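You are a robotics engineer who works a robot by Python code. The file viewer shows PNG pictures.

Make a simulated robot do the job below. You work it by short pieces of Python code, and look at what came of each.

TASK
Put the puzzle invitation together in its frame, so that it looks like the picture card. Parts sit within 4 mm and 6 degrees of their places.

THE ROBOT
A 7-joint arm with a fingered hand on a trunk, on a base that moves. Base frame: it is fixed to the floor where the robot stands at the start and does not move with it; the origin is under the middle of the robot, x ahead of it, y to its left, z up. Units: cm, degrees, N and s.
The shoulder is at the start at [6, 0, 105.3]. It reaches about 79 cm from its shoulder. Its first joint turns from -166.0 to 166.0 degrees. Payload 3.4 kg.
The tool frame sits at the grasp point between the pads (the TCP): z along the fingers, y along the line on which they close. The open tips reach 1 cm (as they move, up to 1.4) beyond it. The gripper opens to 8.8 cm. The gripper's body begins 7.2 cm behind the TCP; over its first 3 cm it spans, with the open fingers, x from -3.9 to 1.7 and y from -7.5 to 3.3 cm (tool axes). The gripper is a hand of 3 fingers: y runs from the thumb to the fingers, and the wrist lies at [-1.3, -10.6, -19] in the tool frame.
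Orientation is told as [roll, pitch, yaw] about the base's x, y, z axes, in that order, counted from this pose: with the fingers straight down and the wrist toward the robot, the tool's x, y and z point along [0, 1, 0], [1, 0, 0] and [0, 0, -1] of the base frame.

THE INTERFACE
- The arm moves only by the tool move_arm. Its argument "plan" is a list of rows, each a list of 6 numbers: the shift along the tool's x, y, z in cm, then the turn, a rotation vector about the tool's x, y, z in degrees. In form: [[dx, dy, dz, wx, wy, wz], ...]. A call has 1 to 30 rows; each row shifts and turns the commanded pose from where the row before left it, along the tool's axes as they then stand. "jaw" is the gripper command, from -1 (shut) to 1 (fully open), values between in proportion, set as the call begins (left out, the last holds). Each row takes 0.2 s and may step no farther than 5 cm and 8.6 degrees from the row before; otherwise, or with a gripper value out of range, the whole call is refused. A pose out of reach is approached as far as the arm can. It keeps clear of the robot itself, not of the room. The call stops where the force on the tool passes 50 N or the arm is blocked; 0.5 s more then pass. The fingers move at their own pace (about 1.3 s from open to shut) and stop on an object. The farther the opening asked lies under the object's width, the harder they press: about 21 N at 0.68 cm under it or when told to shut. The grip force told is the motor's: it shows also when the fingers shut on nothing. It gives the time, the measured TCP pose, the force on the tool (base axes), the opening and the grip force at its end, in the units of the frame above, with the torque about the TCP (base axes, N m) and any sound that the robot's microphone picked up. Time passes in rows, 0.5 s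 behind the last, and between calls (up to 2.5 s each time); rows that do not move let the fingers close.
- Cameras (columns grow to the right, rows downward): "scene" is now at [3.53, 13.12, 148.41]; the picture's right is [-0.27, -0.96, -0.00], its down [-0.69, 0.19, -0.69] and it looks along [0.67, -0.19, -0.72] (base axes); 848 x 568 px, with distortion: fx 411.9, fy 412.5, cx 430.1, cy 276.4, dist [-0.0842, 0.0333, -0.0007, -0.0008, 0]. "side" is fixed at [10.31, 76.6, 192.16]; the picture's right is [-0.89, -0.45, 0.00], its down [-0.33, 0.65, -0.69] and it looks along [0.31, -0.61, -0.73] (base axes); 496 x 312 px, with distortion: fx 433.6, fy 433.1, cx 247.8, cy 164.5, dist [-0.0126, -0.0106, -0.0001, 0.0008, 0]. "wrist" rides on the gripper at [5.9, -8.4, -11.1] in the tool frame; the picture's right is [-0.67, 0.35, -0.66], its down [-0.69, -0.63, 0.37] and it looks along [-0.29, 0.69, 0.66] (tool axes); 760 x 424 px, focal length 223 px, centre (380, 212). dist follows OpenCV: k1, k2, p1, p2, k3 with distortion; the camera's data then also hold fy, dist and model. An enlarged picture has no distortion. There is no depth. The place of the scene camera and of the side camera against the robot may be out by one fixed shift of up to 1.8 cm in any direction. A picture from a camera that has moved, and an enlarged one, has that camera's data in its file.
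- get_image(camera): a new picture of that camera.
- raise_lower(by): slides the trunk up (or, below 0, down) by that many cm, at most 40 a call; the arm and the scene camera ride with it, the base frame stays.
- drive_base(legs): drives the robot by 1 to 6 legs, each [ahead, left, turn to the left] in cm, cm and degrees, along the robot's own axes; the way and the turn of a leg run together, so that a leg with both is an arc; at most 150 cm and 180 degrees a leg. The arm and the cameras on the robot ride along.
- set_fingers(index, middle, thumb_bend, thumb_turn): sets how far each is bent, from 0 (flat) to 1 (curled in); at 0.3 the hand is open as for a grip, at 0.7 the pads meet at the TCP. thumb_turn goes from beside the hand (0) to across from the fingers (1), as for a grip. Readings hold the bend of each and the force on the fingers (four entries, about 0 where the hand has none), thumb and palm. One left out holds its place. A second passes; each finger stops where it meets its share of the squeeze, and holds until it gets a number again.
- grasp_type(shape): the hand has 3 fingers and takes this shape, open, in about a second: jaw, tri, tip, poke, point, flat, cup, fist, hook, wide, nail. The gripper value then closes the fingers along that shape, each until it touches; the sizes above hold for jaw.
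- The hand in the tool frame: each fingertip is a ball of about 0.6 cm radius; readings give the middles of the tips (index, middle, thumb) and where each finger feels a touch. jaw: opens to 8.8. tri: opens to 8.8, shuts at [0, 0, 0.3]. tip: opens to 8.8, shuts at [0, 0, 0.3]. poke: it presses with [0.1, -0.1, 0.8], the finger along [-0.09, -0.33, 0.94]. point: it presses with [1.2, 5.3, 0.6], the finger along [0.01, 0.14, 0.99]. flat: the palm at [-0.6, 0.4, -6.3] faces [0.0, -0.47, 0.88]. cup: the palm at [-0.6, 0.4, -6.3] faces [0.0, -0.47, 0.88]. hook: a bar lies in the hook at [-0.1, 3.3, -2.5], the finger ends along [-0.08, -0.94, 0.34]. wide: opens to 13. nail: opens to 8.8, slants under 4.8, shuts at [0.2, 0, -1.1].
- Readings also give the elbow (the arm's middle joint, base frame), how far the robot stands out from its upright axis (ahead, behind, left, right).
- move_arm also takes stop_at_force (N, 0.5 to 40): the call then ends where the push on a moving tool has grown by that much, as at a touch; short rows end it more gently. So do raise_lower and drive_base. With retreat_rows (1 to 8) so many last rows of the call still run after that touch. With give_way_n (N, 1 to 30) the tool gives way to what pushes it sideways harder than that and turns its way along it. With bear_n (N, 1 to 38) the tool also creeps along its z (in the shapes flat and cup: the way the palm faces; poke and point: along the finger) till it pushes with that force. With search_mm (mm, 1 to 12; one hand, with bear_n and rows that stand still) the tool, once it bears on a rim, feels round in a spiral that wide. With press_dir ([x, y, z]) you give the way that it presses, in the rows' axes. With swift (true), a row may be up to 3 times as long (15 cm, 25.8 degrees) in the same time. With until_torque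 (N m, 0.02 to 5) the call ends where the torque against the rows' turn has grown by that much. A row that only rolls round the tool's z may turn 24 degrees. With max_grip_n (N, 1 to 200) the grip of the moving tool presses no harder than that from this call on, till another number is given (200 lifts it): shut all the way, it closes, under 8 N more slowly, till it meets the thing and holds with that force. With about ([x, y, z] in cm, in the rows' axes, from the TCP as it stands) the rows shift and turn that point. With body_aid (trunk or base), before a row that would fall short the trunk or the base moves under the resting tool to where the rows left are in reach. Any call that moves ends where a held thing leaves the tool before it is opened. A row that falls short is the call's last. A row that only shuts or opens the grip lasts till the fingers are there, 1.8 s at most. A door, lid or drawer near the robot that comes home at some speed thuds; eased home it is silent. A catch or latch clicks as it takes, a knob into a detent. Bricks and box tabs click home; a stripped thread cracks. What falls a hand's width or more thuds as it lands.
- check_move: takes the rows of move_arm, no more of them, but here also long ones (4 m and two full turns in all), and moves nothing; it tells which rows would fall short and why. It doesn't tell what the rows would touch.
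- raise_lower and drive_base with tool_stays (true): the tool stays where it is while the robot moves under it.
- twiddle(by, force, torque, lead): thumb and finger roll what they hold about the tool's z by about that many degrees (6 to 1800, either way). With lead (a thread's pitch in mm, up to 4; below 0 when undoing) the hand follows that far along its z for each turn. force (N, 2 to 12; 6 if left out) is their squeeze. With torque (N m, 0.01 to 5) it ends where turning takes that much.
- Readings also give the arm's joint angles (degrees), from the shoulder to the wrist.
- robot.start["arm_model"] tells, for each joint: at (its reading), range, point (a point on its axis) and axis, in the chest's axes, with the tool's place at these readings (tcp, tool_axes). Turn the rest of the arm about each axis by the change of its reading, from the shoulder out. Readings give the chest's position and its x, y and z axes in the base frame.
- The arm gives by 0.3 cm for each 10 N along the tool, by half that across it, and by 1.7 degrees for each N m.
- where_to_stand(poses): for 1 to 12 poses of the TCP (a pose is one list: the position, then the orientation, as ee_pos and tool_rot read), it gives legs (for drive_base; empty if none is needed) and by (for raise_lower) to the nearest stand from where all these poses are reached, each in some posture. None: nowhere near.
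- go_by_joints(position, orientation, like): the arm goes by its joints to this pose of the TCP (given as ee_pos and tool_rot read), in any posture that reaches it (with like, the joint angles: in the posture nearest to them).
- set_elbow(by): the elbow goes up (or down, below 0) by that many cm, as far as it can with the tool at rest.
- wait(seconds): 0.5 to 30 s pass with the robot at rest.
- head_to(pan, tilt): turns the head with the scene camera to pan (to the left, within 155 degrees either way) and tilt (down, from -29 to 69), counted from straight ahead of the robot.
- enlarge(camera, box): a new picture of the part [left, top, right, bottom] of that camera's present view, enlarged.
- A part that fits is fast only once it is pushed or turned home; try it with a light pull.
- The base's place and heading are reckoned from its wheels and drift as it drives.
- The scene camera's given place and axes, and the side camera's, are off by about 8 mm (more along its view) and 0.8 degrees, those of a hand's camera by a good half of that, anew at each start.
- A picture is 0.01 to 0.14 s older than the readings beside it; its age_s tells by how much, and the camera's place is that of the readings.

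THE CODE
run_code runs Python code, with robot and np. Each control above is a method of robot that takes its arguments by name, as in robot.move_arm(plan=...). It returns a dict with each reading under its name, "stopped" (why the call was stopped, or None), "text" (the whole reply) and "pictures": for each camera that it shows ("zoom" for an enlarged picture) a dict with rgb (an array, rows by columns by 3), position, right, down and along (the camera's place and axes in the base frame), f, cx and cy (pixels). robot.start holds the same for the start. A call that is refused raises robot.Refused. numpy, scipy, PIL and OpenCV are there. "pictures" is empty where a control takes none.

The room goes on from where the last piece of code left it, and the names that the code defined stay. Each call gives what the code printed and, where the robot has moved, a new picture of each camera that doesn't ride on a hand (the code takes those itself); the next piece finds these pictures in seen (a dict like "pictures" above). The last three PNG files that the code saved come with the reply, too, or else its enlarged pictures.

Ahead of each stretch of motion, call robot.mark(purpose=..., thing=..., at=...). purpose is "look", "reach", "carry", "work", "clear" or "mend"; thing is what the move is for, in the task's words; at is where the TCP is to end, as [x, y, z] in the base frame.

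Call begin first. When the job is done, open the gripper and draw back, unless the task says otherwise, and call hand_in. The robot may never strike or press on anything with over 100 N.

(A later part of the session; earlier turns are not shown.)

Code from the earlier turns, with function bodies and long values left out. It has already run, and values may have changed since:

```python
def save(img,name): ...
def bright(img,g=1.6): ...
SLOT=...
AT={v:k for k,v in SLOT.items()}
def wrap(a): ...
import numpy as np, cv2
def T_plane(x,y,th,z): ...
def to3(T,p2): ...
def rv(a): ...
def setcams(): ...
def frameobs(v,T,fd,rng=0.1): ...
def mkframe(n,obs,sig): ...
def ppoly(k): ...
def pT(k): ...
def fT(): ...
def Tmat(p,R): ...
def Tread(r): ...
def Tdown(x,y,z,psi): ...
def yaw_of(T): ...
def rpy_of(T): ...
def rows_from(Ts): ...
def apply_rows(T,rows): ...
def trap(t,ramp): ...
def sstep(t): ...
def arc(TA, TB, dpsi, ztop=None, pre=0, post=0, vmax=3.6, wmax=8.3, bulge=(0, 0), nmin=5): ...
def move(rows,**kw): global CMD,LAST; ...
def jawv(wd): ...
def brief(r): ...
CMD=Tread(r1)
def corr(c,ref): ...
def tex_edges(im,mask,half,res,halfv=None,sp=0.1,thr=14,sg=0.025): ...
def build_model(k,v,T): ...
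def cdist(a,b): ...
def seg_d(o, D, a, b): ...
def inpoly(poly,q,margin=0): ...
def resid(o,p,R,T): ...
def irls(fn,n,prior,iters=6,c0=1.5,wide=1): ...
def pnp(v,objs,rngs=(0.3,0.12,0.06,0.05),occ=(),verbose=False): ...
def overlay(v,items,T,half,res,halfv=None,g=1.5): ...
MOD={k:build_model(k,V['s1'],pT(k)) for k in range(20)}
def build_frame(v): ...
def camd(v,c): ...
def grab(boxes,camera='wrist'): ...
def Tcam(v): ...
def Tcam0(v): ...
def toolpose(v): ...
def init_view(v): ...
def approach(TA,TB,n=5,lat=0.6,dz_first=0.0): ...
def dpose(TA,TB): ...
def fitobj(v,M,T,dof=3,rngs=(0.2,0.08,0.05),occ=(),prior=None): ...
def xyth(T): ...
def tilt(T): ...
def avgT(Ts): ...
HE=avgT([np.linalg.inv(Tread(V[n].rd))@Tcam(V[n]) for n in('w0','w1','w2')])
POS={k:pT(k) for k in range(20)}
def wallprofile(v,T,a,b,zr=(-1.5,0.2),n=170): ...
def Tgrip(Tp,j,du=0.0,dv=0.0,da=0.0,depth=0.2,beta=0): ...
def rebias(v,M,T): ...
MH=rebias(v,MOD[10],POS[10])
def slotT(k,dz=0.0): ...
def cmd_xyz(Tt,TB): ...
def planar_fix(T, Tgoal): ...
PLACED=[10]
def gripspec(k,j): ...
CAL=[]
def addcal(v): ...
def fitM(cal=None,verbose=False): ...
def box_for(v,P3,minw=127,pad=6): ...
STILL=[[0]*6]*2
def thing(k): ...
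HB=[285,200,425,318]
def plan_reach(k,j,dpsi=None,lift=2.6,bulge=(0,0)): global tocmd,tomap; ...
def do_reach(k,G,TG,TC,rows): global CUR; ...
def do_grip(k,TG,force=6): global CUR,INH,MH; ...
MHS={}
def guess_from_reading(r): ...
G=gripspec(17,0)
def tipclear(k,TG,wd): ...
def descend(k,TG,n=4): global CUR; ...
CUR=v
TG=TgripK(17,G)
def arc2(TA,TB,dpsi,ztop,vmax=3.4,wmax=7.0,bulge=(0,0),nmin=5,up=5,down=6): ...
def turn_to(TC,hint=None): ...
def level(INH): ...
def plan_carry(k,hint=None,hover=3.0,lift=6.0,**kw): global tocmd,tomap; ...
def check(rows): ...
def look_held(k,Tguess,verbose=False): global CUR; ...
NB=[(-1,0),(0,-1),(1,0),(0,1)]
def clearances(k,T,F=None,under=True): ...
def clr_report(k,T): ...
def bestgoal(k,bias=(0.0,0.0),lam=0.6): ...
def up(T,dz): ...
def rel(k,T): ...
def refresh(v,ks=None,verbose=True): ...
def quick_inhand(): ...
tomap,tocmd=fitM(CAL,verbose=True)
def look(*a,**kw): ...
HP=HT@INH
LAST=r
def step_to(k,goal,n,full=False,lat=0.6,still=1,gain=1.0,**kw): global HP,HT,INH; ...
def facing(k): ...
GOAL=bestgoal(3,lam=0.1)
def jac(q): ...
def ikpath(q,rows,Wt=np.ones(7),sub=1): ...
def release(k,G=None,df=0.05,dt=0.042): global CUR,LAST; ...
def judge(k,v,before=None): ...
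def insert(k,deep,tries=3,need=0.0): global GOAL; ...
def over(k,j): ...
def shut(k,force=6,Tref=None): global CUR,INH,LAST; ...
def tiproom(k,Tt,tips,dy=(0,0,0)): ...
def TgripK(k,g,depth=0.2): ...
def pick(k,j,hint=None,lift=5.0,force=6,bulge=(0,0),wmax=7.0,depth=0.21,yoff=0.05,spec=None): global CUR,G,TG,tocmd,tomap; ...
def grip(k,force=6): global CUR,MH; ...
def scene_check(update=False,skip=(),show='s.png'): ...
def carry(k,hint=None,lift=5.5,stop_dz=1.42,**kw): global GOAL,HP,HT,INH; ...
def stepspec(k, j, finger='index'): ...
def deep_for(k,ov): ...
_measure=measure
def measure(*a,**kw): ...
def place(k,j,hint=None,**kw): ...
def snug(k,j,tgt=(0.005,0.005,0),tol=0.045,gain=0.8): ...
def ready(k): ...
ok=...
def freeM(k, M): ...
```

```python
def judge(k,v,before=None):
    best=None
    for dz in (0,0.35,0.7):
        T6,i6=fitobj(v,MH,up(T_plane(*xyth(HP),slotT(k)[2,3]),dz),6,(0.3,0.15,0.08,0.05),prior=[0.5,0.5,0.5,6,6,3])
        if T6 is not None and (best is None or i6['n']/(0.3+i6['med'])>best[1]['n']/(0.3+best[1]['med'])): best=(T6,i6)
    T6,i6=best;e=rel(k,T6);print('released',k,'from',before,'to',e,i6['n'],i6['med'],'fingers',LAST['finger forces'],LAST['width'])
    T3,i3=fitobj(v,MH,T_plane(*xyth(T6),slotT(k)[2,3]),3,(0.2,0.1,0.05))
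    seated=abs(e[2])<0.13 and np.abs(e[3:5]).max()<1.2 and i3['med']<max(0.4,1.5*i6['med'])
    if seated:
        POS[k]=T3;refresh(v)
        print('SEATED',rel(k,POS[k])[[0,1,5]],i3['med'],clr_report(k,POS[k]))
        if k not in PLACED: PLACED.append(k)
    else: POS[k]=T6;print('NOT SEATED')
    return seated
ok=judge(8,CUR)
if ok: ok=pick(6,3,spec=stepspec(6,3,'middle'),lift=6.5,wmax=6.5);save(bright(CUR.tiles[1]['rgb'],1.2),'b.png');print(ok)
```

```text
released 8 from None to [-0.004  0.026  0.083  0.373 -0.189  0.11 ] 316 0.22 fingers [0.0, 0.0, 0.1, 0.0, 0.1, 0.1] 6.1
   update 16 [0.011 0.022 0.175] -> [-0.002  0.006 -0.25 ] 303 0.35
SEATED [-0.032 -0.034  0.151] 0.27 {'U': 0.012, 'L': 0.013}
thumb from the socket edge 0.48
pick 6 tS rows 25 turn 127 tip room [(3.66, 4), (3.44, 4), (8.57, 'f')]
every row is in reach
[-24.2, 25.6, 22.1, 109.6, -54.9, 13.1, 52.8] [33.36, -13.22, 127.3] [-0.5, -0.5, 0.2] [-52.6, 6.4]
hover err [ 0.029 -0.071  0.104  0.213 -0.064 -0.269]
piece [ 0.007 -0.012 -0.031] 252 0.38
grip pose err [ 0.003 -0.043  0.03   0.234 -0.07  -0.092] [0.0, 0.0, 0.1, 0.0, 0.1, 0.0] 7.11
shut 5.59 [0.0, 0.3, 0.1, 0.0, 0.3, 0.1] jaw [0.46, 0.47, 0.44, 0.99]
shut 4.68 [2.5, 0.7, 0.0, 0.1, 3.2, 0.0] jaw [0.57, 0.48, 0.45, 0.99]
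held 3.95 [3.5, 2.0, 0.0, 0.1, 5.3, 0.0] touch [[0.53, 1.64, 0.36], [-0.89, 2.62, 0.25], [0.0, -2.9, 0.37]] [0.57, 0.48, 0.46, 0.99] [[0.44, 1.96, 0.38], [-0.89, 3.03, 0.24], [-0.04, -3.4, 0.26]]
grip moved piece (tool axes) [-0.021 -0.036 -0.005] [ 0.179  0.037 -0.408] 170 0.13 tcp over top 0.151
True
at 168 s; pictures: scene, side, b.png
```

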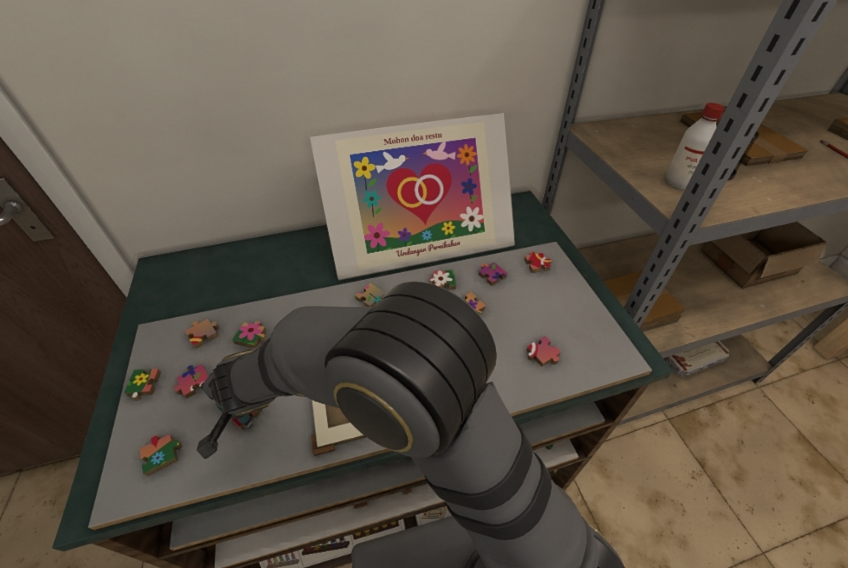

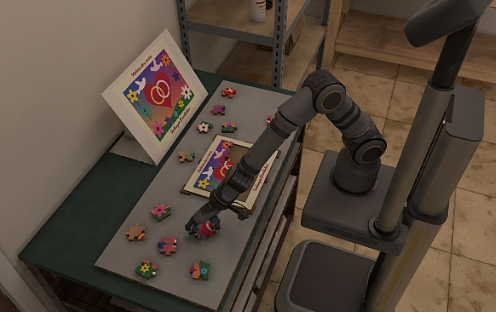

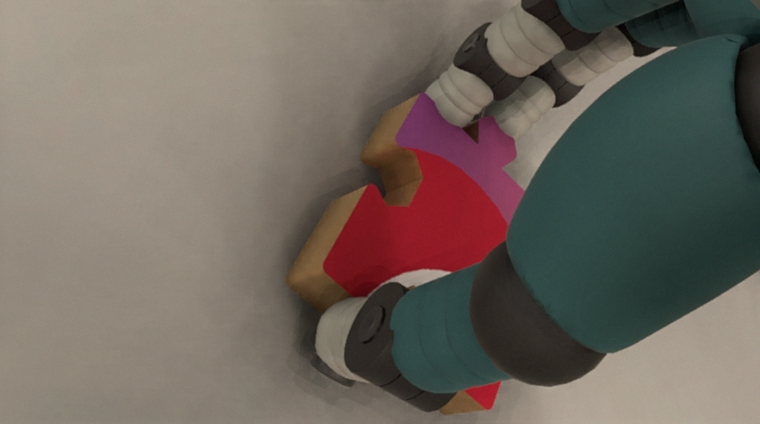

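```python
ok=place(6,3,-127,lift=7,wmax=6.5)
save(bright(CUR.tiles[1]['rgb'],1.2),'a.png')
if ok:
    snug(6,3,(0.005,0.015,0),tol=0.05)
    ok=ready(6) and release(6);save(bright(CUR.tiles[1]['rgb'],1.2),'b.png')
```

```text
carry rows 25 turn -128
every row is in reach
[-20.7, 30.2, -1.4, 98.9, -38.1, 69.6, 127.9] [36.24, -13.92, 125.84] [3.5, 1.8, 0.0, 0.0, 5.4, 0.0] [-52.6, 6.4]
hover err [ 0.126 -0.123  0.042 -0.143 -0.1   -0.069] slip [-0.001  0.    -0.037 -0.062 -1.793  0.024] 92 0.26
   update 15 [ 0.009 -0.024 -0.494] -> [ 0.009 -0.037 -0.341] 275 0.46
goal [-0.029 -0.011  0.235] {'U': 0.018, 'L': 0.021}
cmd [-0.064  0.032 -1.604  0.129  1.844  0.247] exec err [-0.136  0.056  0.107  0.053 -0.169 -0.317] slip [ 0.009  0.013  0.018  0.139 -0.036 -0.054]
   piece vs slot [-0.07  -0.012  1.556  0.094 -0.266 -0.172] clr {'U': -0.003, 'L': 0.005} F [0.0, 0.3, 0.0] [3.5, 1.8, 5.2] 0.17 82
over -p depth 0.91
cmd [ 0.027  0.005 -0.12   0.    -0.     0.285] exec err [-0.03  -0.022 -0.06   0.011 -0.057 -0.104] slip [ 0.003  0.003  0.005  0.041 -0.009 -0.031]
   piece vs slot [-0.073 -0.028  1.38   0.14  -0.337 -0.022] clr {'U': -0.015, 'L': 0.01} F [-0.2, 0.1, 0.2] [3.4, 1.8, 5.3] 0.19 91
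cmd [ 0.026  0.015 -0.07  -0.    -0.     0.18 ] exec err [ 0.041  0.026  0.027 -0.043  0.003  0.169] slip [-0.    -0.001 -0.002  0.002  0.062 -0.008]
   piece vs slot [-0.007 -0.002  1.334  0.107 -0.267  0.318] clr {'U': -0.01, 'L': 0.007} F [-0.6, -0.6, 0.3] [3.5, 1.9, 5.3] 0.21 91
cmd [-0.019 -0.01  -0.024  0.     0.     0.   ] exec err [ 0.001 -0.002 -0.021  0.003  0.002 -0.009] slip [-0.    -0.001  0.001  0.034  0.039 -0.032]
   piece vs slot [-0.026 -0.012  1.29   0.148 -0.23   0.277] clr {'U': 0.011, 'L': 0.018} F [0.5, 0.4, 0.3] [3.5, 1.8, 5.3] 0.25 87
cmd [-0.004 -0.001 -0.384  0.     0.     0.   ] exec err [ 0.034  0.03   0.019  0.009 -0.027 -0.015] slip [0.004 0.007 0.01  0.017 0.079 0.   ]
   piece vs slot [ 0.012  0.02   0.935  0.179 -0.181  0.262] clr {'U': -0.025, 'L': -0.015} F [0.3, -0.8, 0.6] [3.5, 1.8, 5.3] 0.26 83
   update 19 [-0.03   0.006 -0.409] -> [-0.013 -0.003  0.061] 252 0.34
   update 3 [-0.041  0.026 -0.44 ] -> [-0.039  0.022 -0.066] 343 0.47
True {'U': -0.003, 'L': -0.015}
ready True [ 0.012  0.02   0.935  0.179 -0.181  0.262] {'U': -0.003, 'L': -0.015}
released 6 from [ 0.012  0.02   0.935  0.179 -0.181  0.262] to [-0.039  0.06   0.069  0.43   0.28  -0.696] 118 0.27 fingers [0.0, 0.0, 0.0, 0.1, 0.0, 0.0] 5.02
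   update 15 [ 0.009 -0.037 -0.341] -> [ 0.007 -0.013 -0.412] 275 0.38
   update 19 [-0.013 -0.003  0.061] -> [0.015 0.015 0.081] 379 0.37
   update 8 [-0.032 -0.034  0.151] -> [-0.02   0.012  0.288] 364 0.24
SEATED [-0.064  0.016 -0.617] 0.3 {'U': 0.003, 'L': 0.007}
at 178 s; pictures: scene, side, a.png, b.png
```

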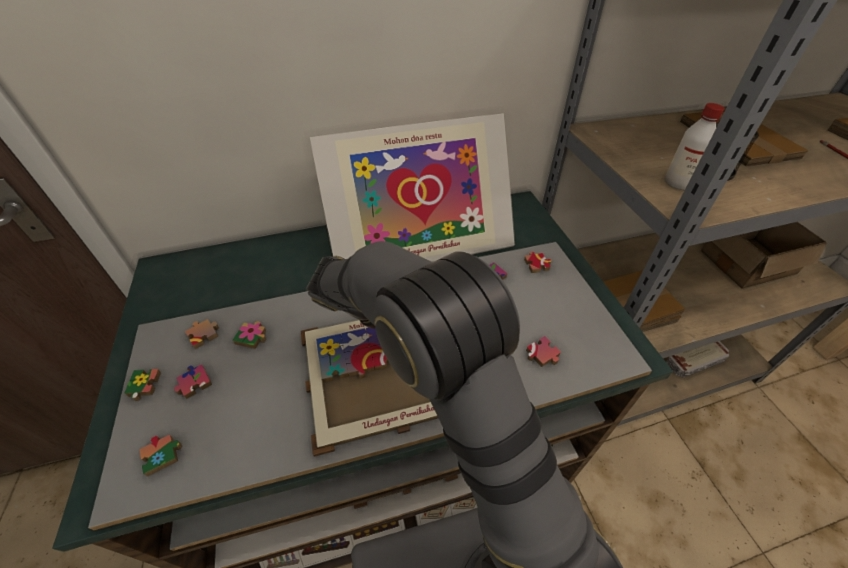

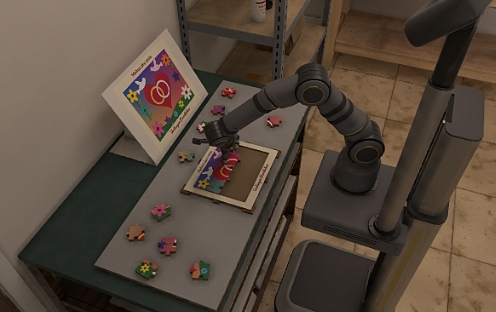

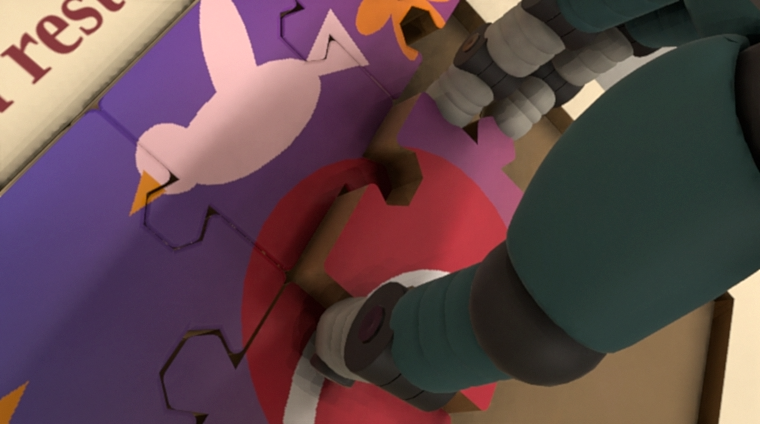

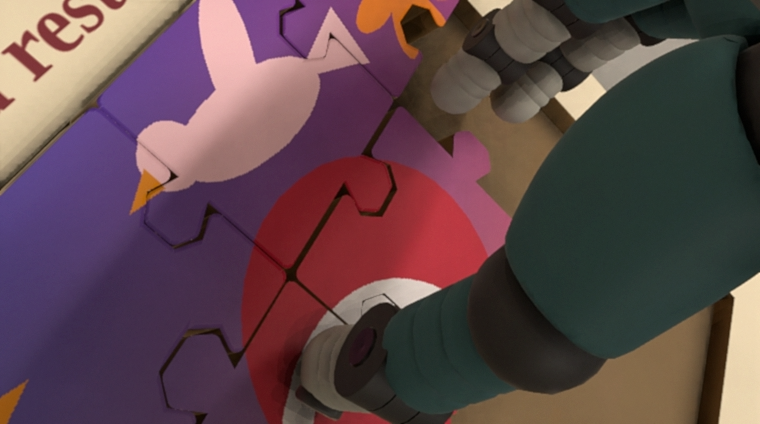

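```python
def cdist(a,b):
    la=np.log(a+12);lb=np.log(b+12);d=la-lb;m=d.mean(-1,keepdims=True);dist=np.linalg.norm(d-m,axis=-1)
    ca=a-a.mean(-1,keepdims=True);cb=b-b.mean(-1,keepdims=True);na=np.linalg.norm(ca,axis=-1);nb=np.linalg.norm(cb,axis=-1)
    cs=(ca*cb).sum(-1)/np.maximum(na*nb,1e-6);sat=(na>0.3*a.mean(-1))&(nb>0.3*b.mean(-1))
    dist=np.where(sat&(cs>0.97)&(dist<0.6),np.minimum(dist,0.2),dist)
    return dist,np.log(a.max(-1)+12)-np.log(b.max(-1)+12)
print(fitobj(CUR,MH,POS[6],3)[1])
ok=pick(12,3);save(bright(CUR.tiles[1]['rgb'],1.2),'b.png');print(ok)
if ok: vs=scene_check(skip=(12,),update=True)
```

```text
{'n': 204, 'med': 0.34, 'sg': array([0.001, 0.001, 0.044])}
pick 12 FS rows 13 turn 19 tip room [(5.29, 13), (4.7, 13), (4.0, 14)]
every row is in reach
[6.0, 49.5, -5.1, 67.4, -38.8, 49.5, 82.5] [43.49, -21.72, 119.49] [-0.2, -0.7, -0.7] [-52.6, 6.4]
hover err [-0.048 -0.039  0.023  0.01   0.06  -0.455]
piece [-0.003 -0.001  0.007] 349 0.33
grip pose err [-0.015 -0.065 -0.068 -0.014  0.143  0.048] [0.1, 0.0, 0.0, 0.1, 0.1, 0.0] 5.92
shut 4.22 [3.0, 2.1, 0.0, 0.0, 5.1, 0.0] jaw [0.5, 0.5, 0.52, 1.0]
held 3.94 [3.2, 2.2, 0.0, 0.1, 5.6, 0.0] touch [[0.56, 2.32, 0.34], [-0.97, 2.28, 0.27], [0.01, -2.21, 0.19]] [0.51, 0.51, 0.51, 1.0] [[0.51, 2.66, 0.37], [-0.93, 2.61, 0.31], [0.0, -2.72, 0.29]]
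grip moved piece (tool axes) [-0.017  0.215 -0.038] [-0.743  0.226 -0.712] 244 0.12 tcp over top -0.051
True
10 (0, 0) had [0.013 0.044 0.043] scene [0.025 0.041 0.015] 419 0.25
17 (0, 1) had [ 0.033  0.032 -0.215] scene [ 0.045  0.029 -0.147] 454 0.18
15 (0, 2) had [ 0.007 -0.013 -0.412] scene [ 0.018 -0.009 -0.389] 333 0.45
19 (0, 3) had [0.015 0.015 0.081] scene [0.028 0.024 0.039] 426 0.28
3 (0, 4) had [-0.039  0.022 -0.066] scene [-0.032  0.025 -0.182] 511 0.17
5 (1, 0) had [0.016 0.018 0.502] scene [0.026 0.01  0.33 ] 487 0.38
16 (1, 1) had [-0.002  0.006 -0.25 ] scene [ 0.005 -0.001 -0.199] 402 0.29
8 (1, 2) had [-0.02   0.012  0.288] scene [-0.011  0.013  0.332] 510 0.2
6 (1, 3) had [-0.064  0.016 -0.617] scene [-0.057  0.019 -0.527] 399 0.2
at 186 s; pictures: scene, side, b.png, s.png
```

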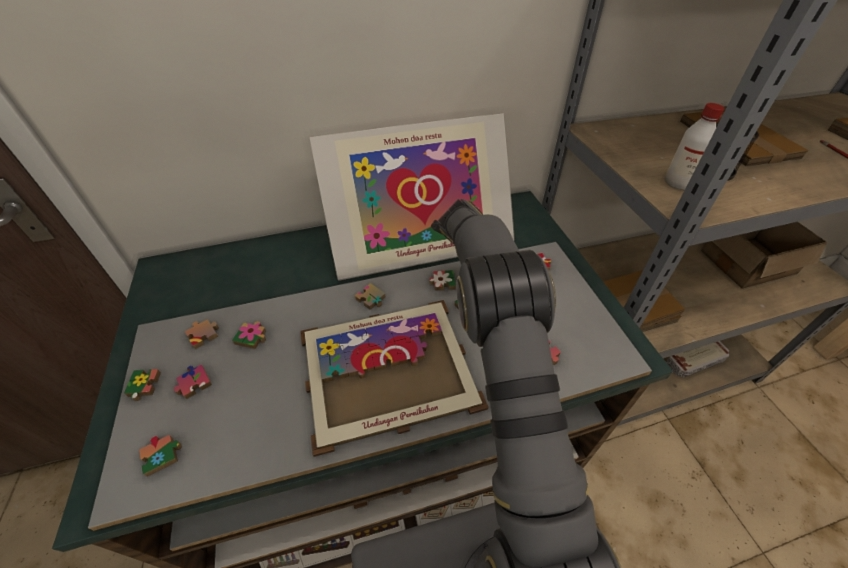

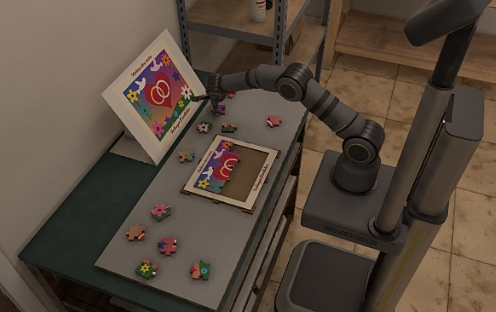

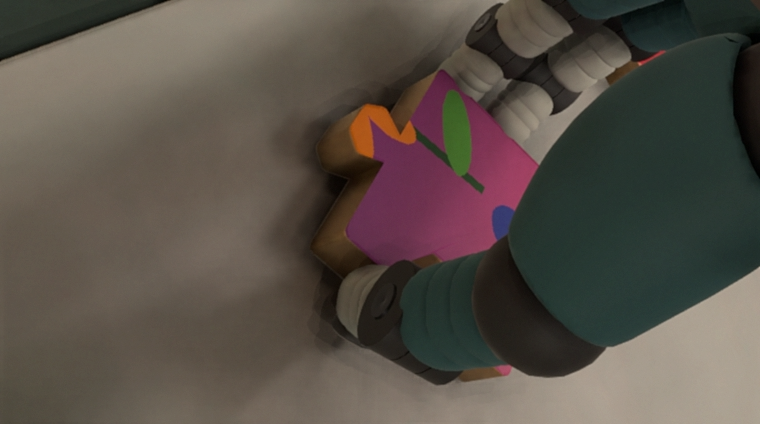

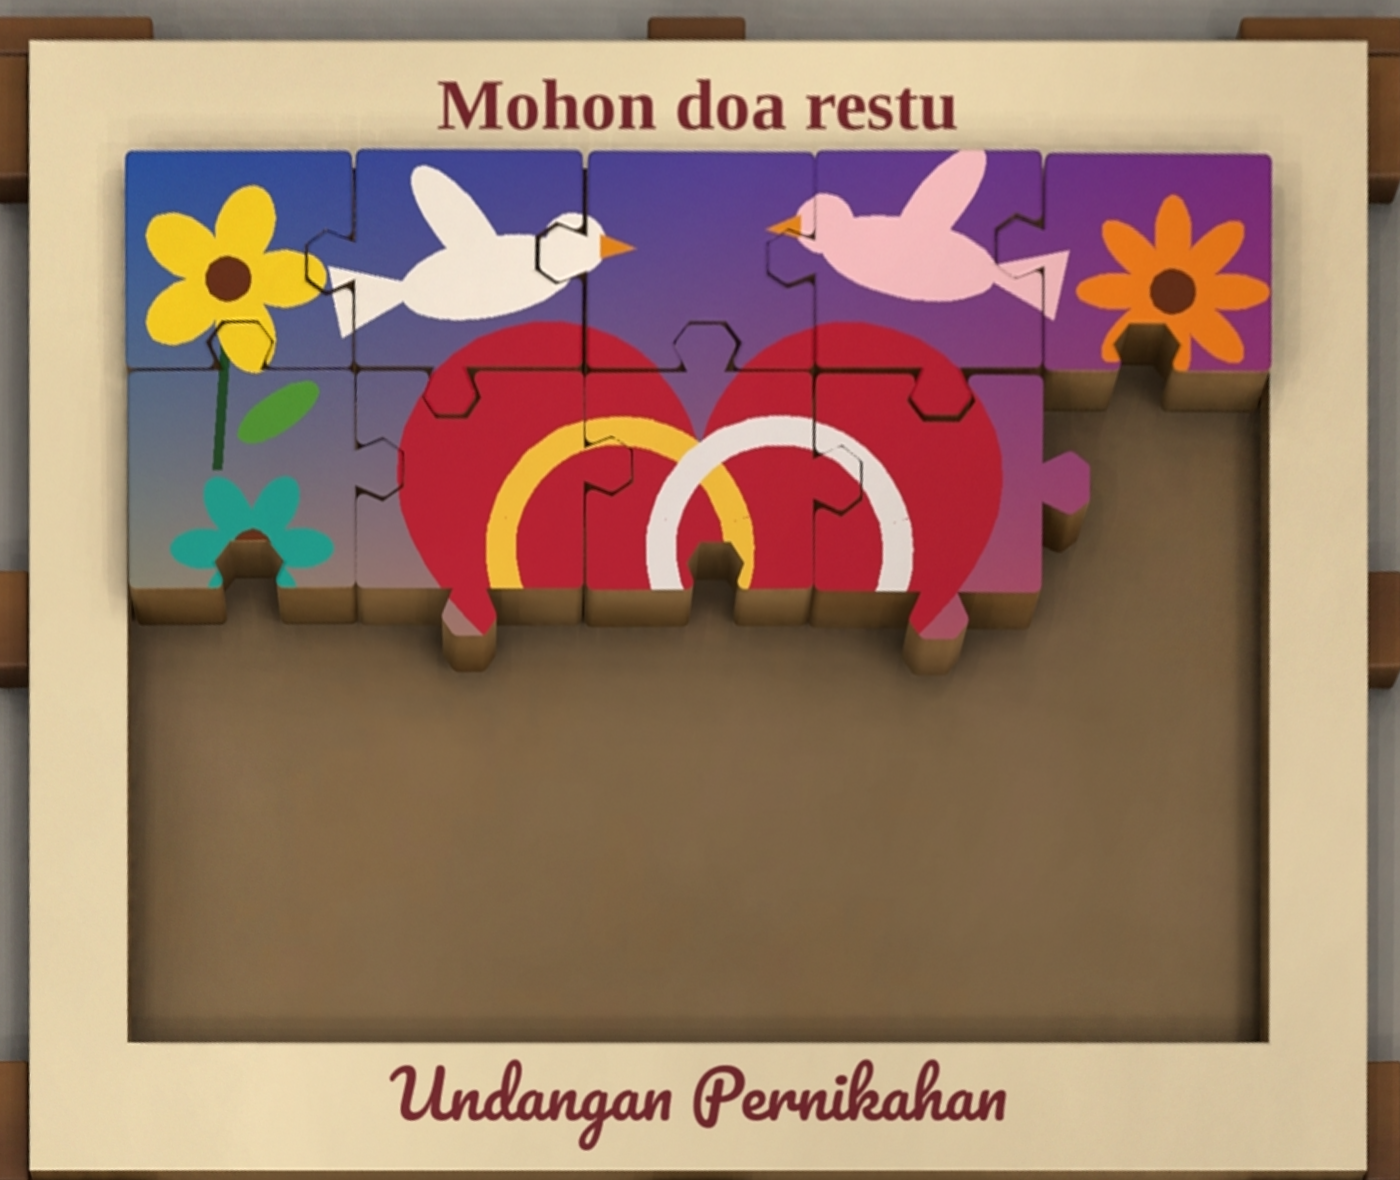

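```python
def insert(k,deep,tries=3,need=-0.004):
    global GOAL
    for i in range(tries):
        c=min(clr_report(k,HP).values());cg=min(clr_report(k,GOAL).values());z=rel(k,HP)[2]
        if c>min(need,cg-0.02) and z<1.6: break
        g=up(GOAL,max(1.31,z-0.12) if z>1.31 else z);y=xyth(HP)[2];dy=wrap(xyth(g)[2]-y)
        g=T_plane(*xyth(g)[:2],y+(0.7*dy if abs(dy)>0.25 else 0),g[2,3])
        r=step_to(k,g,1,lat=1,gain=0.7)
    else:
        if min(clr_report(k,HP).values())<-0.018: print('not lined up');return False
    g=up(GOAL,deep);y=xyth(HP)[2];dy=wrap(xyth(g)[2]-y);g=T_plane(*xyth(g)[:2],y+(0.5*dy if abs(dy)>0.3 else 0),g[2,3])
    r=step_to(k,g,3,lat=0.34,gain=0.5,stop_at_force=2)
    e=rel(k,HP);return (not r['stopped']) and e[2]<min(deep+0.14,1.14) and tilt(HP)<1.5
ok=place(12,3)
save(bright(CUR.tiles[1]['rgb'],1.2),'a.png');print(LAST['touch'])
```

```text
carry rows 12 turn -20
every row is in reach
[-18.8, 27.6, -5.0, 103.3, -39.0, 64.2, 124.6] [35.2, -15.08, 126.65] [3.1, 2.3, 0.0, 0.0, 5.5, 0.0] [-52.6, 6.4]
hover err [-0.037  0.084  0.093 -0.355  0.004  0.027] slip [ 0.002 -0.006 -0.007  0.064  0.303  0.045] 247 0.17
goal [-0.059  0.004  0.453] {'U': 0.027, 'L': 0.026, 'R': 0.034}
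cmd [-0.049 -0.018 -1.631  0.114 -0.303  0.394] exec err [-0.078 -0.088  0.016  0.336  0.25  -0.382] slip [-0.    -0.001 -0.002  0.048  0.033 -0.062]
   piece vs slot [-0.165 -0.013  1.468  0.236  0.262  0.023] clr {'U': -0.044, 'L': -0.047, 'R': 0.038} F [-0.2, -0.2, -0.1] [3.1, 2.3, 5.4] 0.14 247
over rp depth 1.04
cmd [ 0.076  0.02  -0.12   0.    -0.     0.301] exec err [ 0.008  0.023 -0.099 -0.021 -0.034  0.191] slip [-0.001 -0.003 -0.003 -0.036  0.003  0.006]
   piece vs slot [-0.079  0.009  1.246  0.175  0.238  0.521] clr {'U': 0.016, 'L': 0.014, 'R': 0.041} F [-0.5, -0.3, 0.0] [3.1, 2.4, 5.5] 0.14 247
cmd [ 0.012 -0.003 -0.207  0.     0.     0.   ] exec err [ 0.052  0.04   0.024 -0.021  0.026  0.008] slip [-0.     0.002  0.003 -0.003  0.024 -0.031]
   piece vs slot [-0.01   0.04   1.066  0.157  0.29   0.498] clr {'U': 0.005, 'L': -0.016, 'R': 0.072} F [0.8, 0.1, 0.2] [3.1, 2.3, 5.4] 0.13 247
True {'U': 0.005, 'L': -0.016, 'R': 0.072}
[[0.46, 2.36, 0.3], [-0.87, 2.32, 0.3], [0.02, -2.19, 0.23]]
at 191 s; pictures: scene, side, a.png
```

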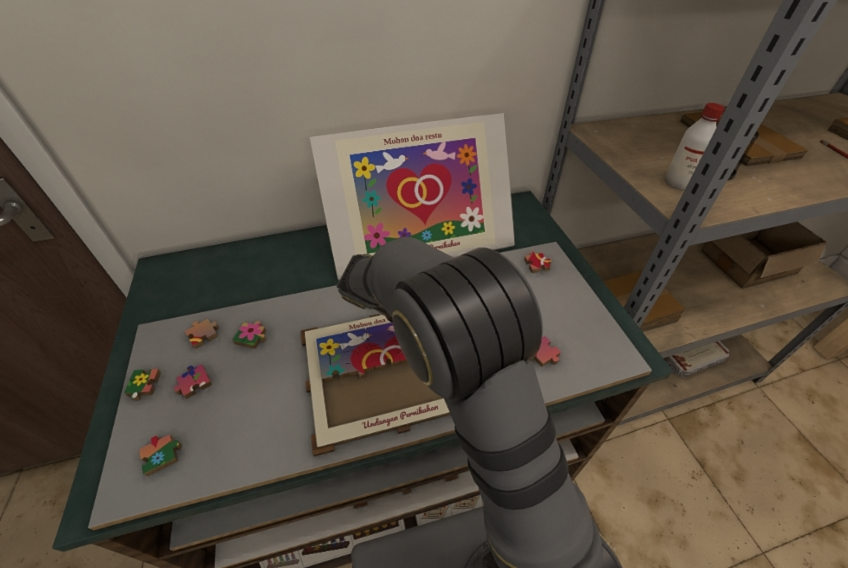

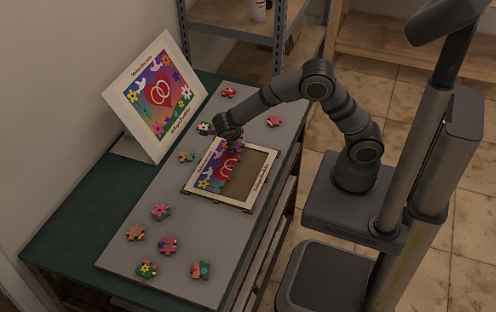

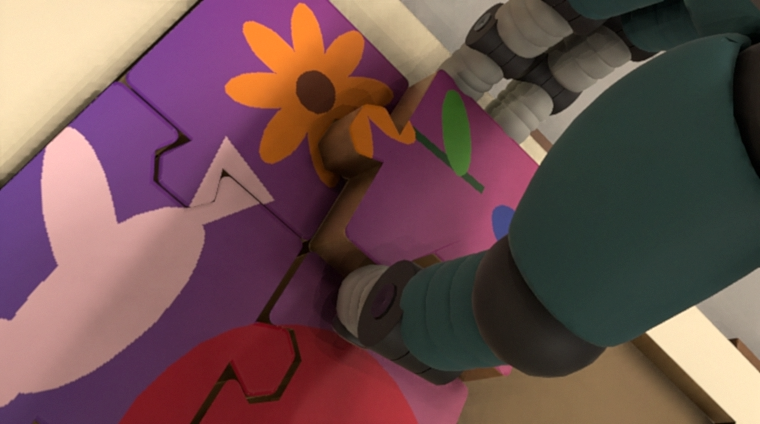

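```python
def pick(k,j,hint=None,lift=5.0,force=6,bulge=(0,0),wmax=7.0,depth=0.2,yoff=0.0,spec=None):
    global tomap,tocmd,CUR,G,TG
    tomap,tocmd=fitM(CAL[-16:]);G=spec or gripspec(k,j);G['du']+=yoff;TG=TgripK(k,G,depth);TH=up(TG,3.0);TC=tocmd(TH);dpsi=turn_to(TC,hint)
    rows=arc2(CMD,TC,dpsi,max(CMD[2,3]+lift,TC[2,3]+1),wmax=wmax,bulge=bulge,up=4)+STILL[:1]
    cl=tipclear(k,TG,G['wd']+1.4);print('pick',k,G['typ'],'rows',len(rows),'turn',round(dpsi),'tip room',cl)
    if min(c[0] for c in cl)<0.25: print('too tight');return False
    if not check(rows+[[0,0,3,0,0,0]]): return False
    robot.mark(purpose='reach',thing=thing(k),at=[float(x) for x in tocmd(TG)[:3,3]])
    r=move(rows);print(r['joint angles'],r['elbow'],r['force'],r['trunk travel left (down, up)'])
    if r['stopped']: return False
    v=look(TH,skip=(k,));CUR=v;addcal(v);print('hover err',dpose(TH,toolpose(v)))
    T,info=fitobj(v,MOD[k],POS[k],3)
    if T is None or info['n']<100 or info['med']>1: print('piece not found',info);return False
    print('piece',dpose(POS[k],T)[[0,1,5]],info['n'],info['med']);POS[k]=T;TG=TgripK(k,G,depth)
    Tt=toolpose(v);E=dpose(tomap(CMD),Tt);TB=Tmat(TG[:3,3]+0.6*np.clip(E[:3],-0.15,0.15),rv(0.6*np.clip(E[3:],-0.4,0.4))@TG[:3,:3])
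    r=move(approach(Tt,TB,5,lat=0.6)+STILL,stop_at_force=4,jaw=jawv(G['wd']+1.4))
    CUR=look(TG,skip=(k,));print('grip pose err',dpose(TG,toolpose(CUR)),r['finger forces'],r['width'])
    if r['stopped'] or max(r['finger forces'])>1: return False
    addcal(CUR);return grip(k,force)
def grip(k,force=6):
    global CUR,MH
    Tt=toolpose(CUR);e=dpose(TG,Tt)
    if e[2]>0.09 or e[2]<-0.1 or abs(e[:3]@Tt[:3,0])>0.17 or abs(e[:3]@Tt[:3,1])>0.3:
        TB=Tt.copy();TB[:3,3]-=e[:3]*0.6;move(approach(Tt,TB,1));CUR=look(TB,skip=(k,));print('trimmed, err',dpose(TG,toolpose(CUR)))
    T,info=fitobj(CUR,MOD[k],POS[k],3);POS[k]=T;MH=rebias(CUR,MOD[k],T);MHS[k]=MH
    return shut(k,force)
ok=ready(12) and release(12);save(bright(CUR.tiles[1]['rgb'],1.2),'a.png')
```

```text
ready True [-0.01   0.04   1.066  0.157  0.29   0.498] {'U': 0.005, 'L': -0.016, 'R': 0.072}
released 12 from [-0.01   0.04   1.066  0.157  0.29   0.498] to [-0.038  0.08  -0.01  -0.042 -0.122 -0.002] 267 0.23 fingers [0.0, 0.0, 0.0, 0.0, 0.1, 0.0] 5.16
   update 6 [-0.057  0.019 -0.527] -> [-0.041  0.038 -0.044] 313 0.33
SEATED [-0.035  0.087 -0.063] 0.27 {'U': -0.004, 'L': -0.003, 'R': 0.132}
at 192 s; pictures: scene, side, a.png
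```

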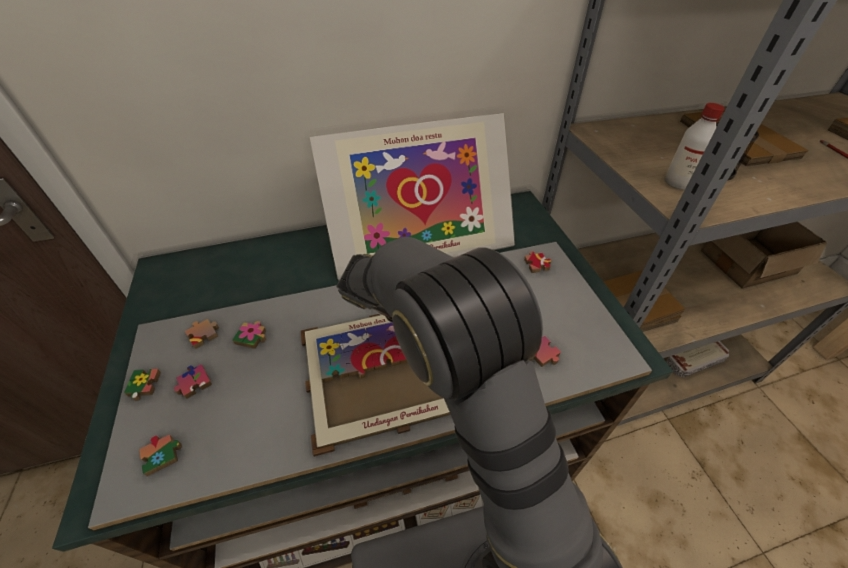

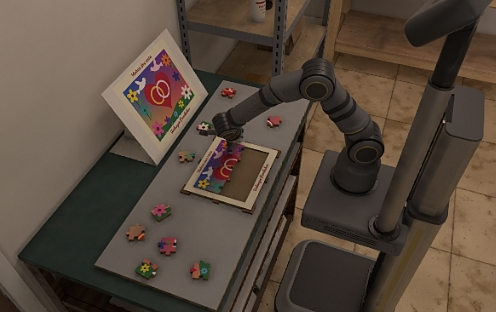

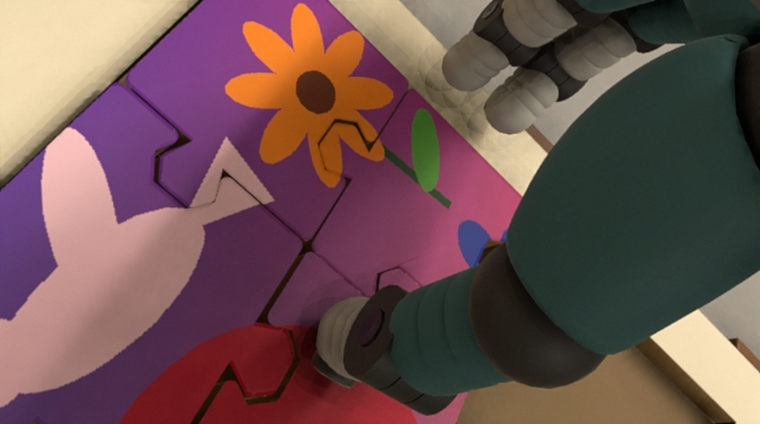

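```python
ok=pick(13,1,spec=stepspec(13,1,'middle'));save(CUR.tiles[0]['rgb'],'a.png');save(bright(CUR.tiles[1]['rgb'],1.2),'b.png');print(ok,CUR.info,CUR.sg)
```

```text
thumb from the socket edge 1.13
pick 13 tS rows 18 turn 85 tip room [(9, None), (9, None), (9, None)]
every row is in reach
[51.3, 62.5, 40.3, 54.9, -21.3, 37.5, -24.6] [39.96, -37.06, 114.98] [-0.5, 0.4, -0.7] [-52.6, 6.4]
WARN pnp vs reading [ 0.102 -0.028  0.016  0.037 -0.358 -0.061] [0.058 0.037 0.067 0.151 0.16  0.113] {11: (231, 0.44)}
hover err [ 0.077 -0.204  0.015  0.053 -0.249 -0.044]
piece [-0.006 -0.018 -0.139] 314 0.45
WARN pnp vs reading [ 0.369  0.522 -0.331 -0.314  0.123 -0.312] [0.524 0.65  0.633 0.955 0.769 0.808] {11: (20, 0.21)}
grip pose err [ 0.396  0.407 -0.322 -0.297  0.231 -0.157] [0.0, 0.0, 0.0, 0.0, 0.0, 0.0] 6.87
Traceback (most recent call last):
  File "code81", line 2, in <module>
    ok=pick(13,1,spec=stepspec(13,1,'middle'));save(CUR.tiles[0]['rgb'],'a.png');save(bright(CUR.tiles[1]['rgb'],1.2),'b.png');print(ok,CUR.info,CUR.sg)
  File "code80", line 20, in pick
    addcal(CUR);return grip(k,force)
                       ~~~~^^^^^^^^^
  File "code80", line 25, in grip
    TB=Tt.copy();TB[:3,3]-=e[:3]*0.6;move(approach(Tt,TB,1));CUR=look(TB,skip=(k,));print('trimmed, err',dpose(TG,toolpose(CUR)))
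                                                                 ~~~~^^^^^^^^^^^^^^
  File "code52", line 6, in look
    v=_look(*a,**kw);ALL.append((len(LOG),v.cmd.copy(),toolpose(v),np.array(v.rd['joint angles']),v.rd['time']));return v
ValueError: need at least one array to concatenate
at 199 s; pictures: scene, side, 741_zoom.png, 742_zoom.png, 743_zoom.png
```

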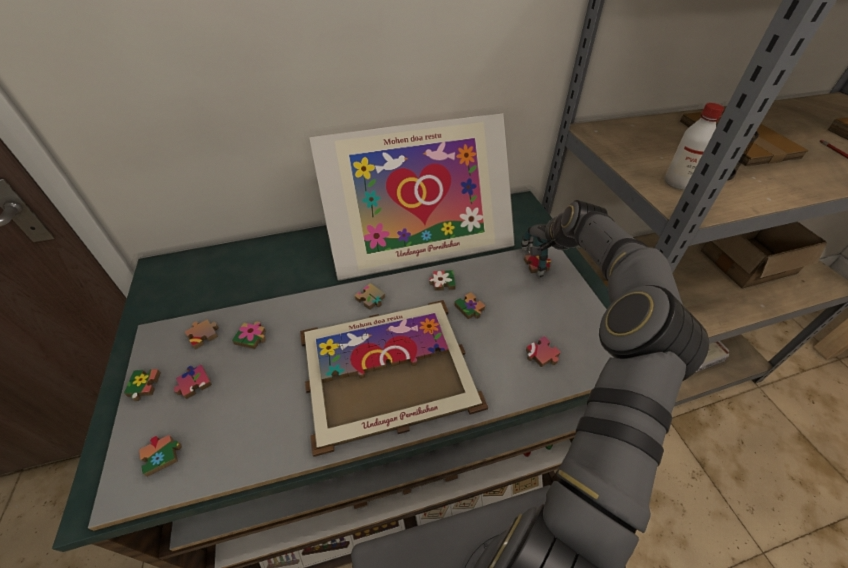

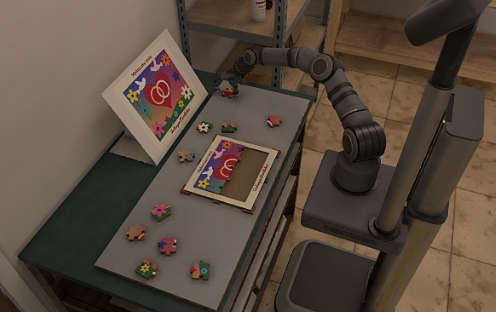

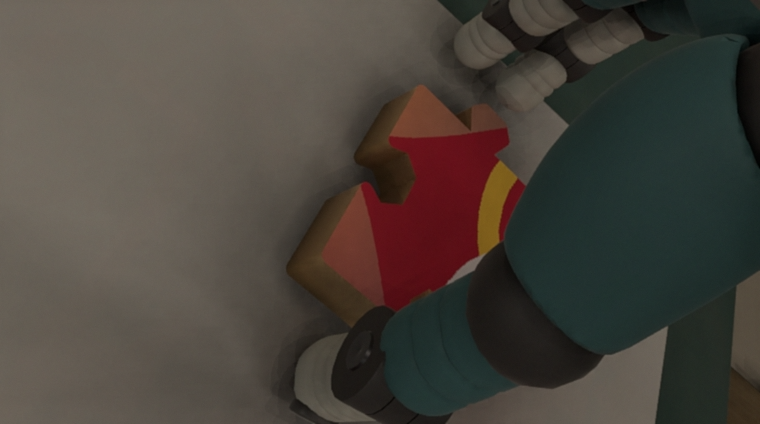

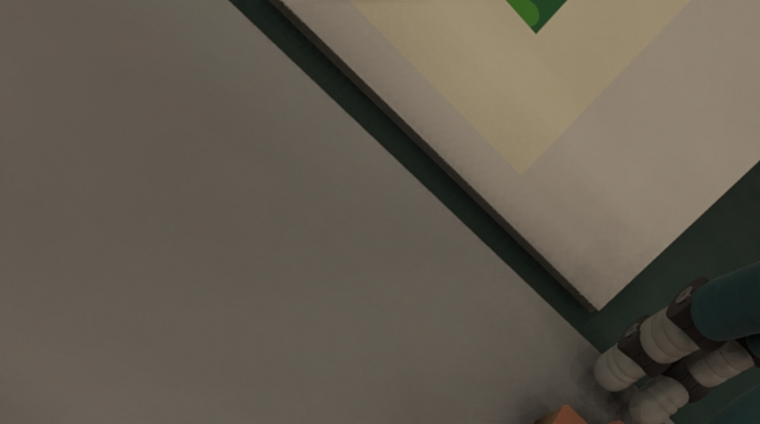

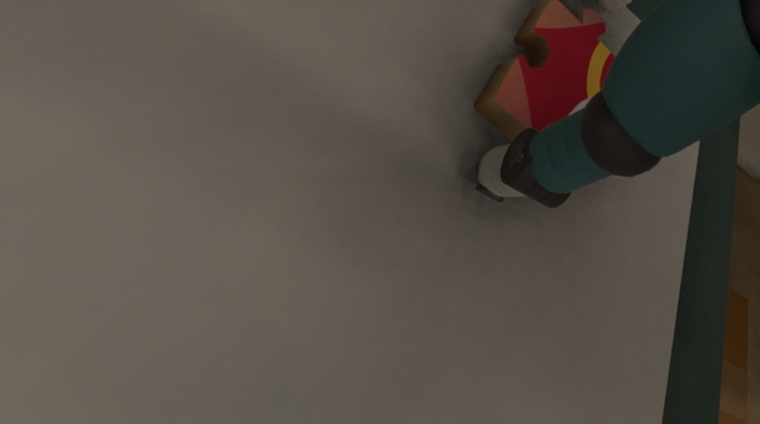

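```python
CAL.pop();CAL.pop()
def pnp_prior(v,objs,Tprior,sp=(0.12,0.12,0.08,0.15,0.15,0.2),rngs=(0.35,0.2,0.1,0.06,0.05),occ=()):
    Tt=Tprior.copy();sp=np.array(sp);obs=[]
    for rng in rngs:
        Tc=Tt@HE;v.p=Tc[:3,3].copy();v.R=Tc[:3,:3].copy()
        obs=[(nm,measure(v,M,T,rng,occ),T) for nm,M,T in objs];obs=[o for o in obs if o[1] is not None]
        if not obs: break
        mk=lambda x:Tmat(Tt[:3,3]+x[:3],rv(x[3:])@Tt[:3,:3])
        def fn(x):
            Tc=mk(x)@HE;e=dpose(Tprior,mk(x))/sp
            return np.concatenate([resid(o,Tc[:3,3],Tc[:3,:3],T) for _,o,T in obs]+[np.tile(e/3,9*3)])
        x,r,sg=irls(fn,6,[1]*6,wide=rng/0.03);Tt=mk(x);v.sg=sg
    Tc=Tt@HE;v.p=Tc[:3,3].copy();v.R=Tc[:3,:3].copy()
    v.info={nm:(len(o['P']),round(float(np.median(np.abs(resid(o,v.p,v.R,T)))),2)) for nm,o,T in obs}
SELF=None
def _look(Tguess=None,skip=(),occ=(),extra=2,rngs=(0.35,0.2,0.1,0.06,0.05),verbose=False):
    Tr=guess_from_reading(LAST)
    if Tguess is None or np.abs(dpose(Tguess,Tr)[:3]).max()>0.45: Tguess=Tr
    T_=Tguess@HE
    v=grab([HB,[190,90,420,230],[150,225,420,424]][:1+extra]);v.p=T_[:3,3].copy();v.R=T_[:3,:3].copy();v.weak=False
    try: pnp(v,[(j,MOD[j],POS[j]) for j in POS if j not in skip],rngs,occ=occ,verbose=verbose);good=v.sg[:3].max()<0.02
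    except ValueError: good=False
    if not good:
        v.weak=True;Tp=avgT([Tr,tomap(CMD)]) if SELF is not None else Tguess
        pnp_prior(v,[(j,MOD[j],POS[j]) for j in POS if j not in skip or j==SELF],Tp);print('few landmarks',v.info,dpose(Tp,toolpose(v)))
    d=dpose(Tr,toolpose(v))
    if np.abs(d[:3]).max()>0.4 or np.abs(d[3:]).max()>0.6: print('WARN pnp vs reading',d,v.sg,v.info)
    return v
def addcal(v):
    if not getattr(v,'weak',False): CAL.append((v.cmd.copy(),Tcam(v),np.array(v.rd['joint angles'])))
SELF=13
CUR=look(None,skip=(13,));print('err',dpose(TG,toolpose(CUR)),'cmd model',dpose(TG,tomap(CMD)))
save(overlay(CUR,[(MOD[13]['poly'],POS[13],(0,255,0))],POS[13],4.5,0.015),'a.png')
```

```text
few landmarks {11: (14, 0.32), 13: (287, 0.28)} [ 0.108  0.016 -0.032  0.021  0.103 -0.119]
err [-0.147 -0.257  0.108  0.019  0.207 -0.032] cmd model [-0.279 -0.131  0.191 -0.021  0.1    0.018]
at 199 s; pictures: a.png
```

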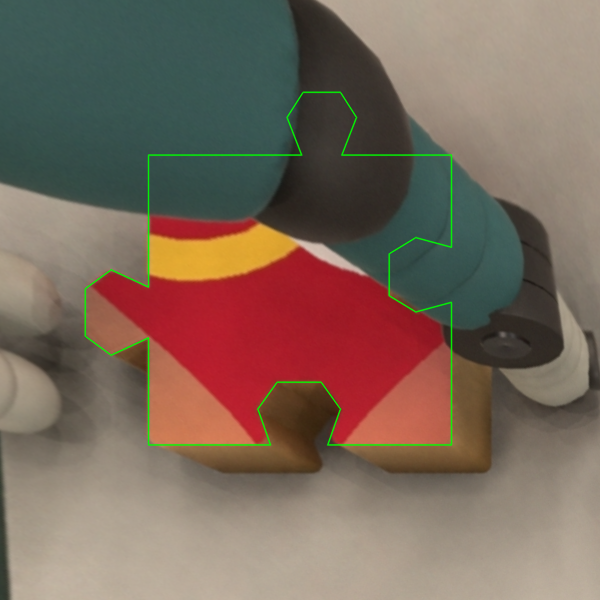

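```python
Tt=toolpose(CUR);TB=Tt.copy();TB[:3,3]+=[0.19,0.22,-0.18]
r=move(approach(Tt,TB,1));CUR=look(None,skip=(13,));e=dpose(TG,toolpose(CUR));print(e,r['finger forces'])
if np.abs(e[:3]).max()<0.15:
    T,info=fitobj(CUR,MOD[13],POS[13],3);POS[13]=T;MH=rebias(CUR,MOD[13],T);MHS[13]=MH;SELF=None
    ok=shut(13);print(ok);save(bright(CUR.tiles[1]['rgb'],1.4),'b.png')
    if ok: vs=scene_check(skip=(13,),update=True)
```

```text
few landmarks {11: (27, 0.68), 13: (229, 0.24)} [ 0.061  0.005  0.008 -0.009  0.06  -0.081]
[-0.01  -0.013  0.048 -0.013  0.214 -0.044] [0.0, 0.0, 0.0, 0.0, 0.0, 0.0]
shut 4.83 [0.4, 0.0, 0.0, 0.0, 0.3, 0.0] jaw [0.55, 0.46, 0.45, 0.99]
shut 4.53 [4.1, 2.1, 0.0, 0.0, 6.2, 0.1] jaw [0.56, 0.47, 0.47, 1.0]
held 3.94 [3.5, 2.1, 0.0, 0.0, 5.6, 0.0] touch [[0.54, 1.69, 0.25], [-1.05, 2.68, 0.3], [0.06, -2.75, 0.35]] [0.56, 0.47, 0.48, 0.99] [[0.49, 2.12, 0.27], [-1.05, 3.14, 0.29], [-0.05, -3.25, 0.25]]
few landmarks {11: (23, 0.35)} [-0.017 -0.008 -0.011 -0.014 -0.002  0.019]
grip moved piece (tool axes) [-0.002  0.011 -0.033] [-0.103 -0.122 -0.407] 205 0.09 tcp over top 0.154
True
10 (0, 0) had [0.025 0.041 0.015] scene [0.025 0.041 0.015] 419 0.26
17 (0, 1) had [ 0.045  0.029 -0.147] scene [ 0.045  0.029 -0.142] 454 0.2
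15 (0, 2) had [ 0.018 -0.009 -0.389] scene [ 0.019 -0.008 -0.387] 332 0.45
19 (0, 3) had [0.028 0.024 0.039] scene [ 0.027  0.031 -0.042] 426 0.33
3 (0, 4) had [-0.032  0.025 -0.182] scene [-0.025  0.027 -0.018] 512 0.19
5 (1, 0) had [0.026 0.01  0.33 ] scene [0.026 0.01  0.338] 487 0.39
16 (1, 1) had [ 0.005 -0.001 -0.199] scene [ 0.006 -0.001 -0.202] 402 0.27
8 (1, 2) had [-0.011  0.013  0.332] scene [-0.012  0.015  0.313] 508 0.2
6 (1, 3) had [-0.041  0.038 -0.044] scene [-0.041  0.043  0.029] 397 0.23
12 (1, 4) had [-0.035  0.087 -0.063] scene [-0.033  0.09   0.013] 435 0.44
at 203 s; pictures: scene, side, b.png, s.png
```

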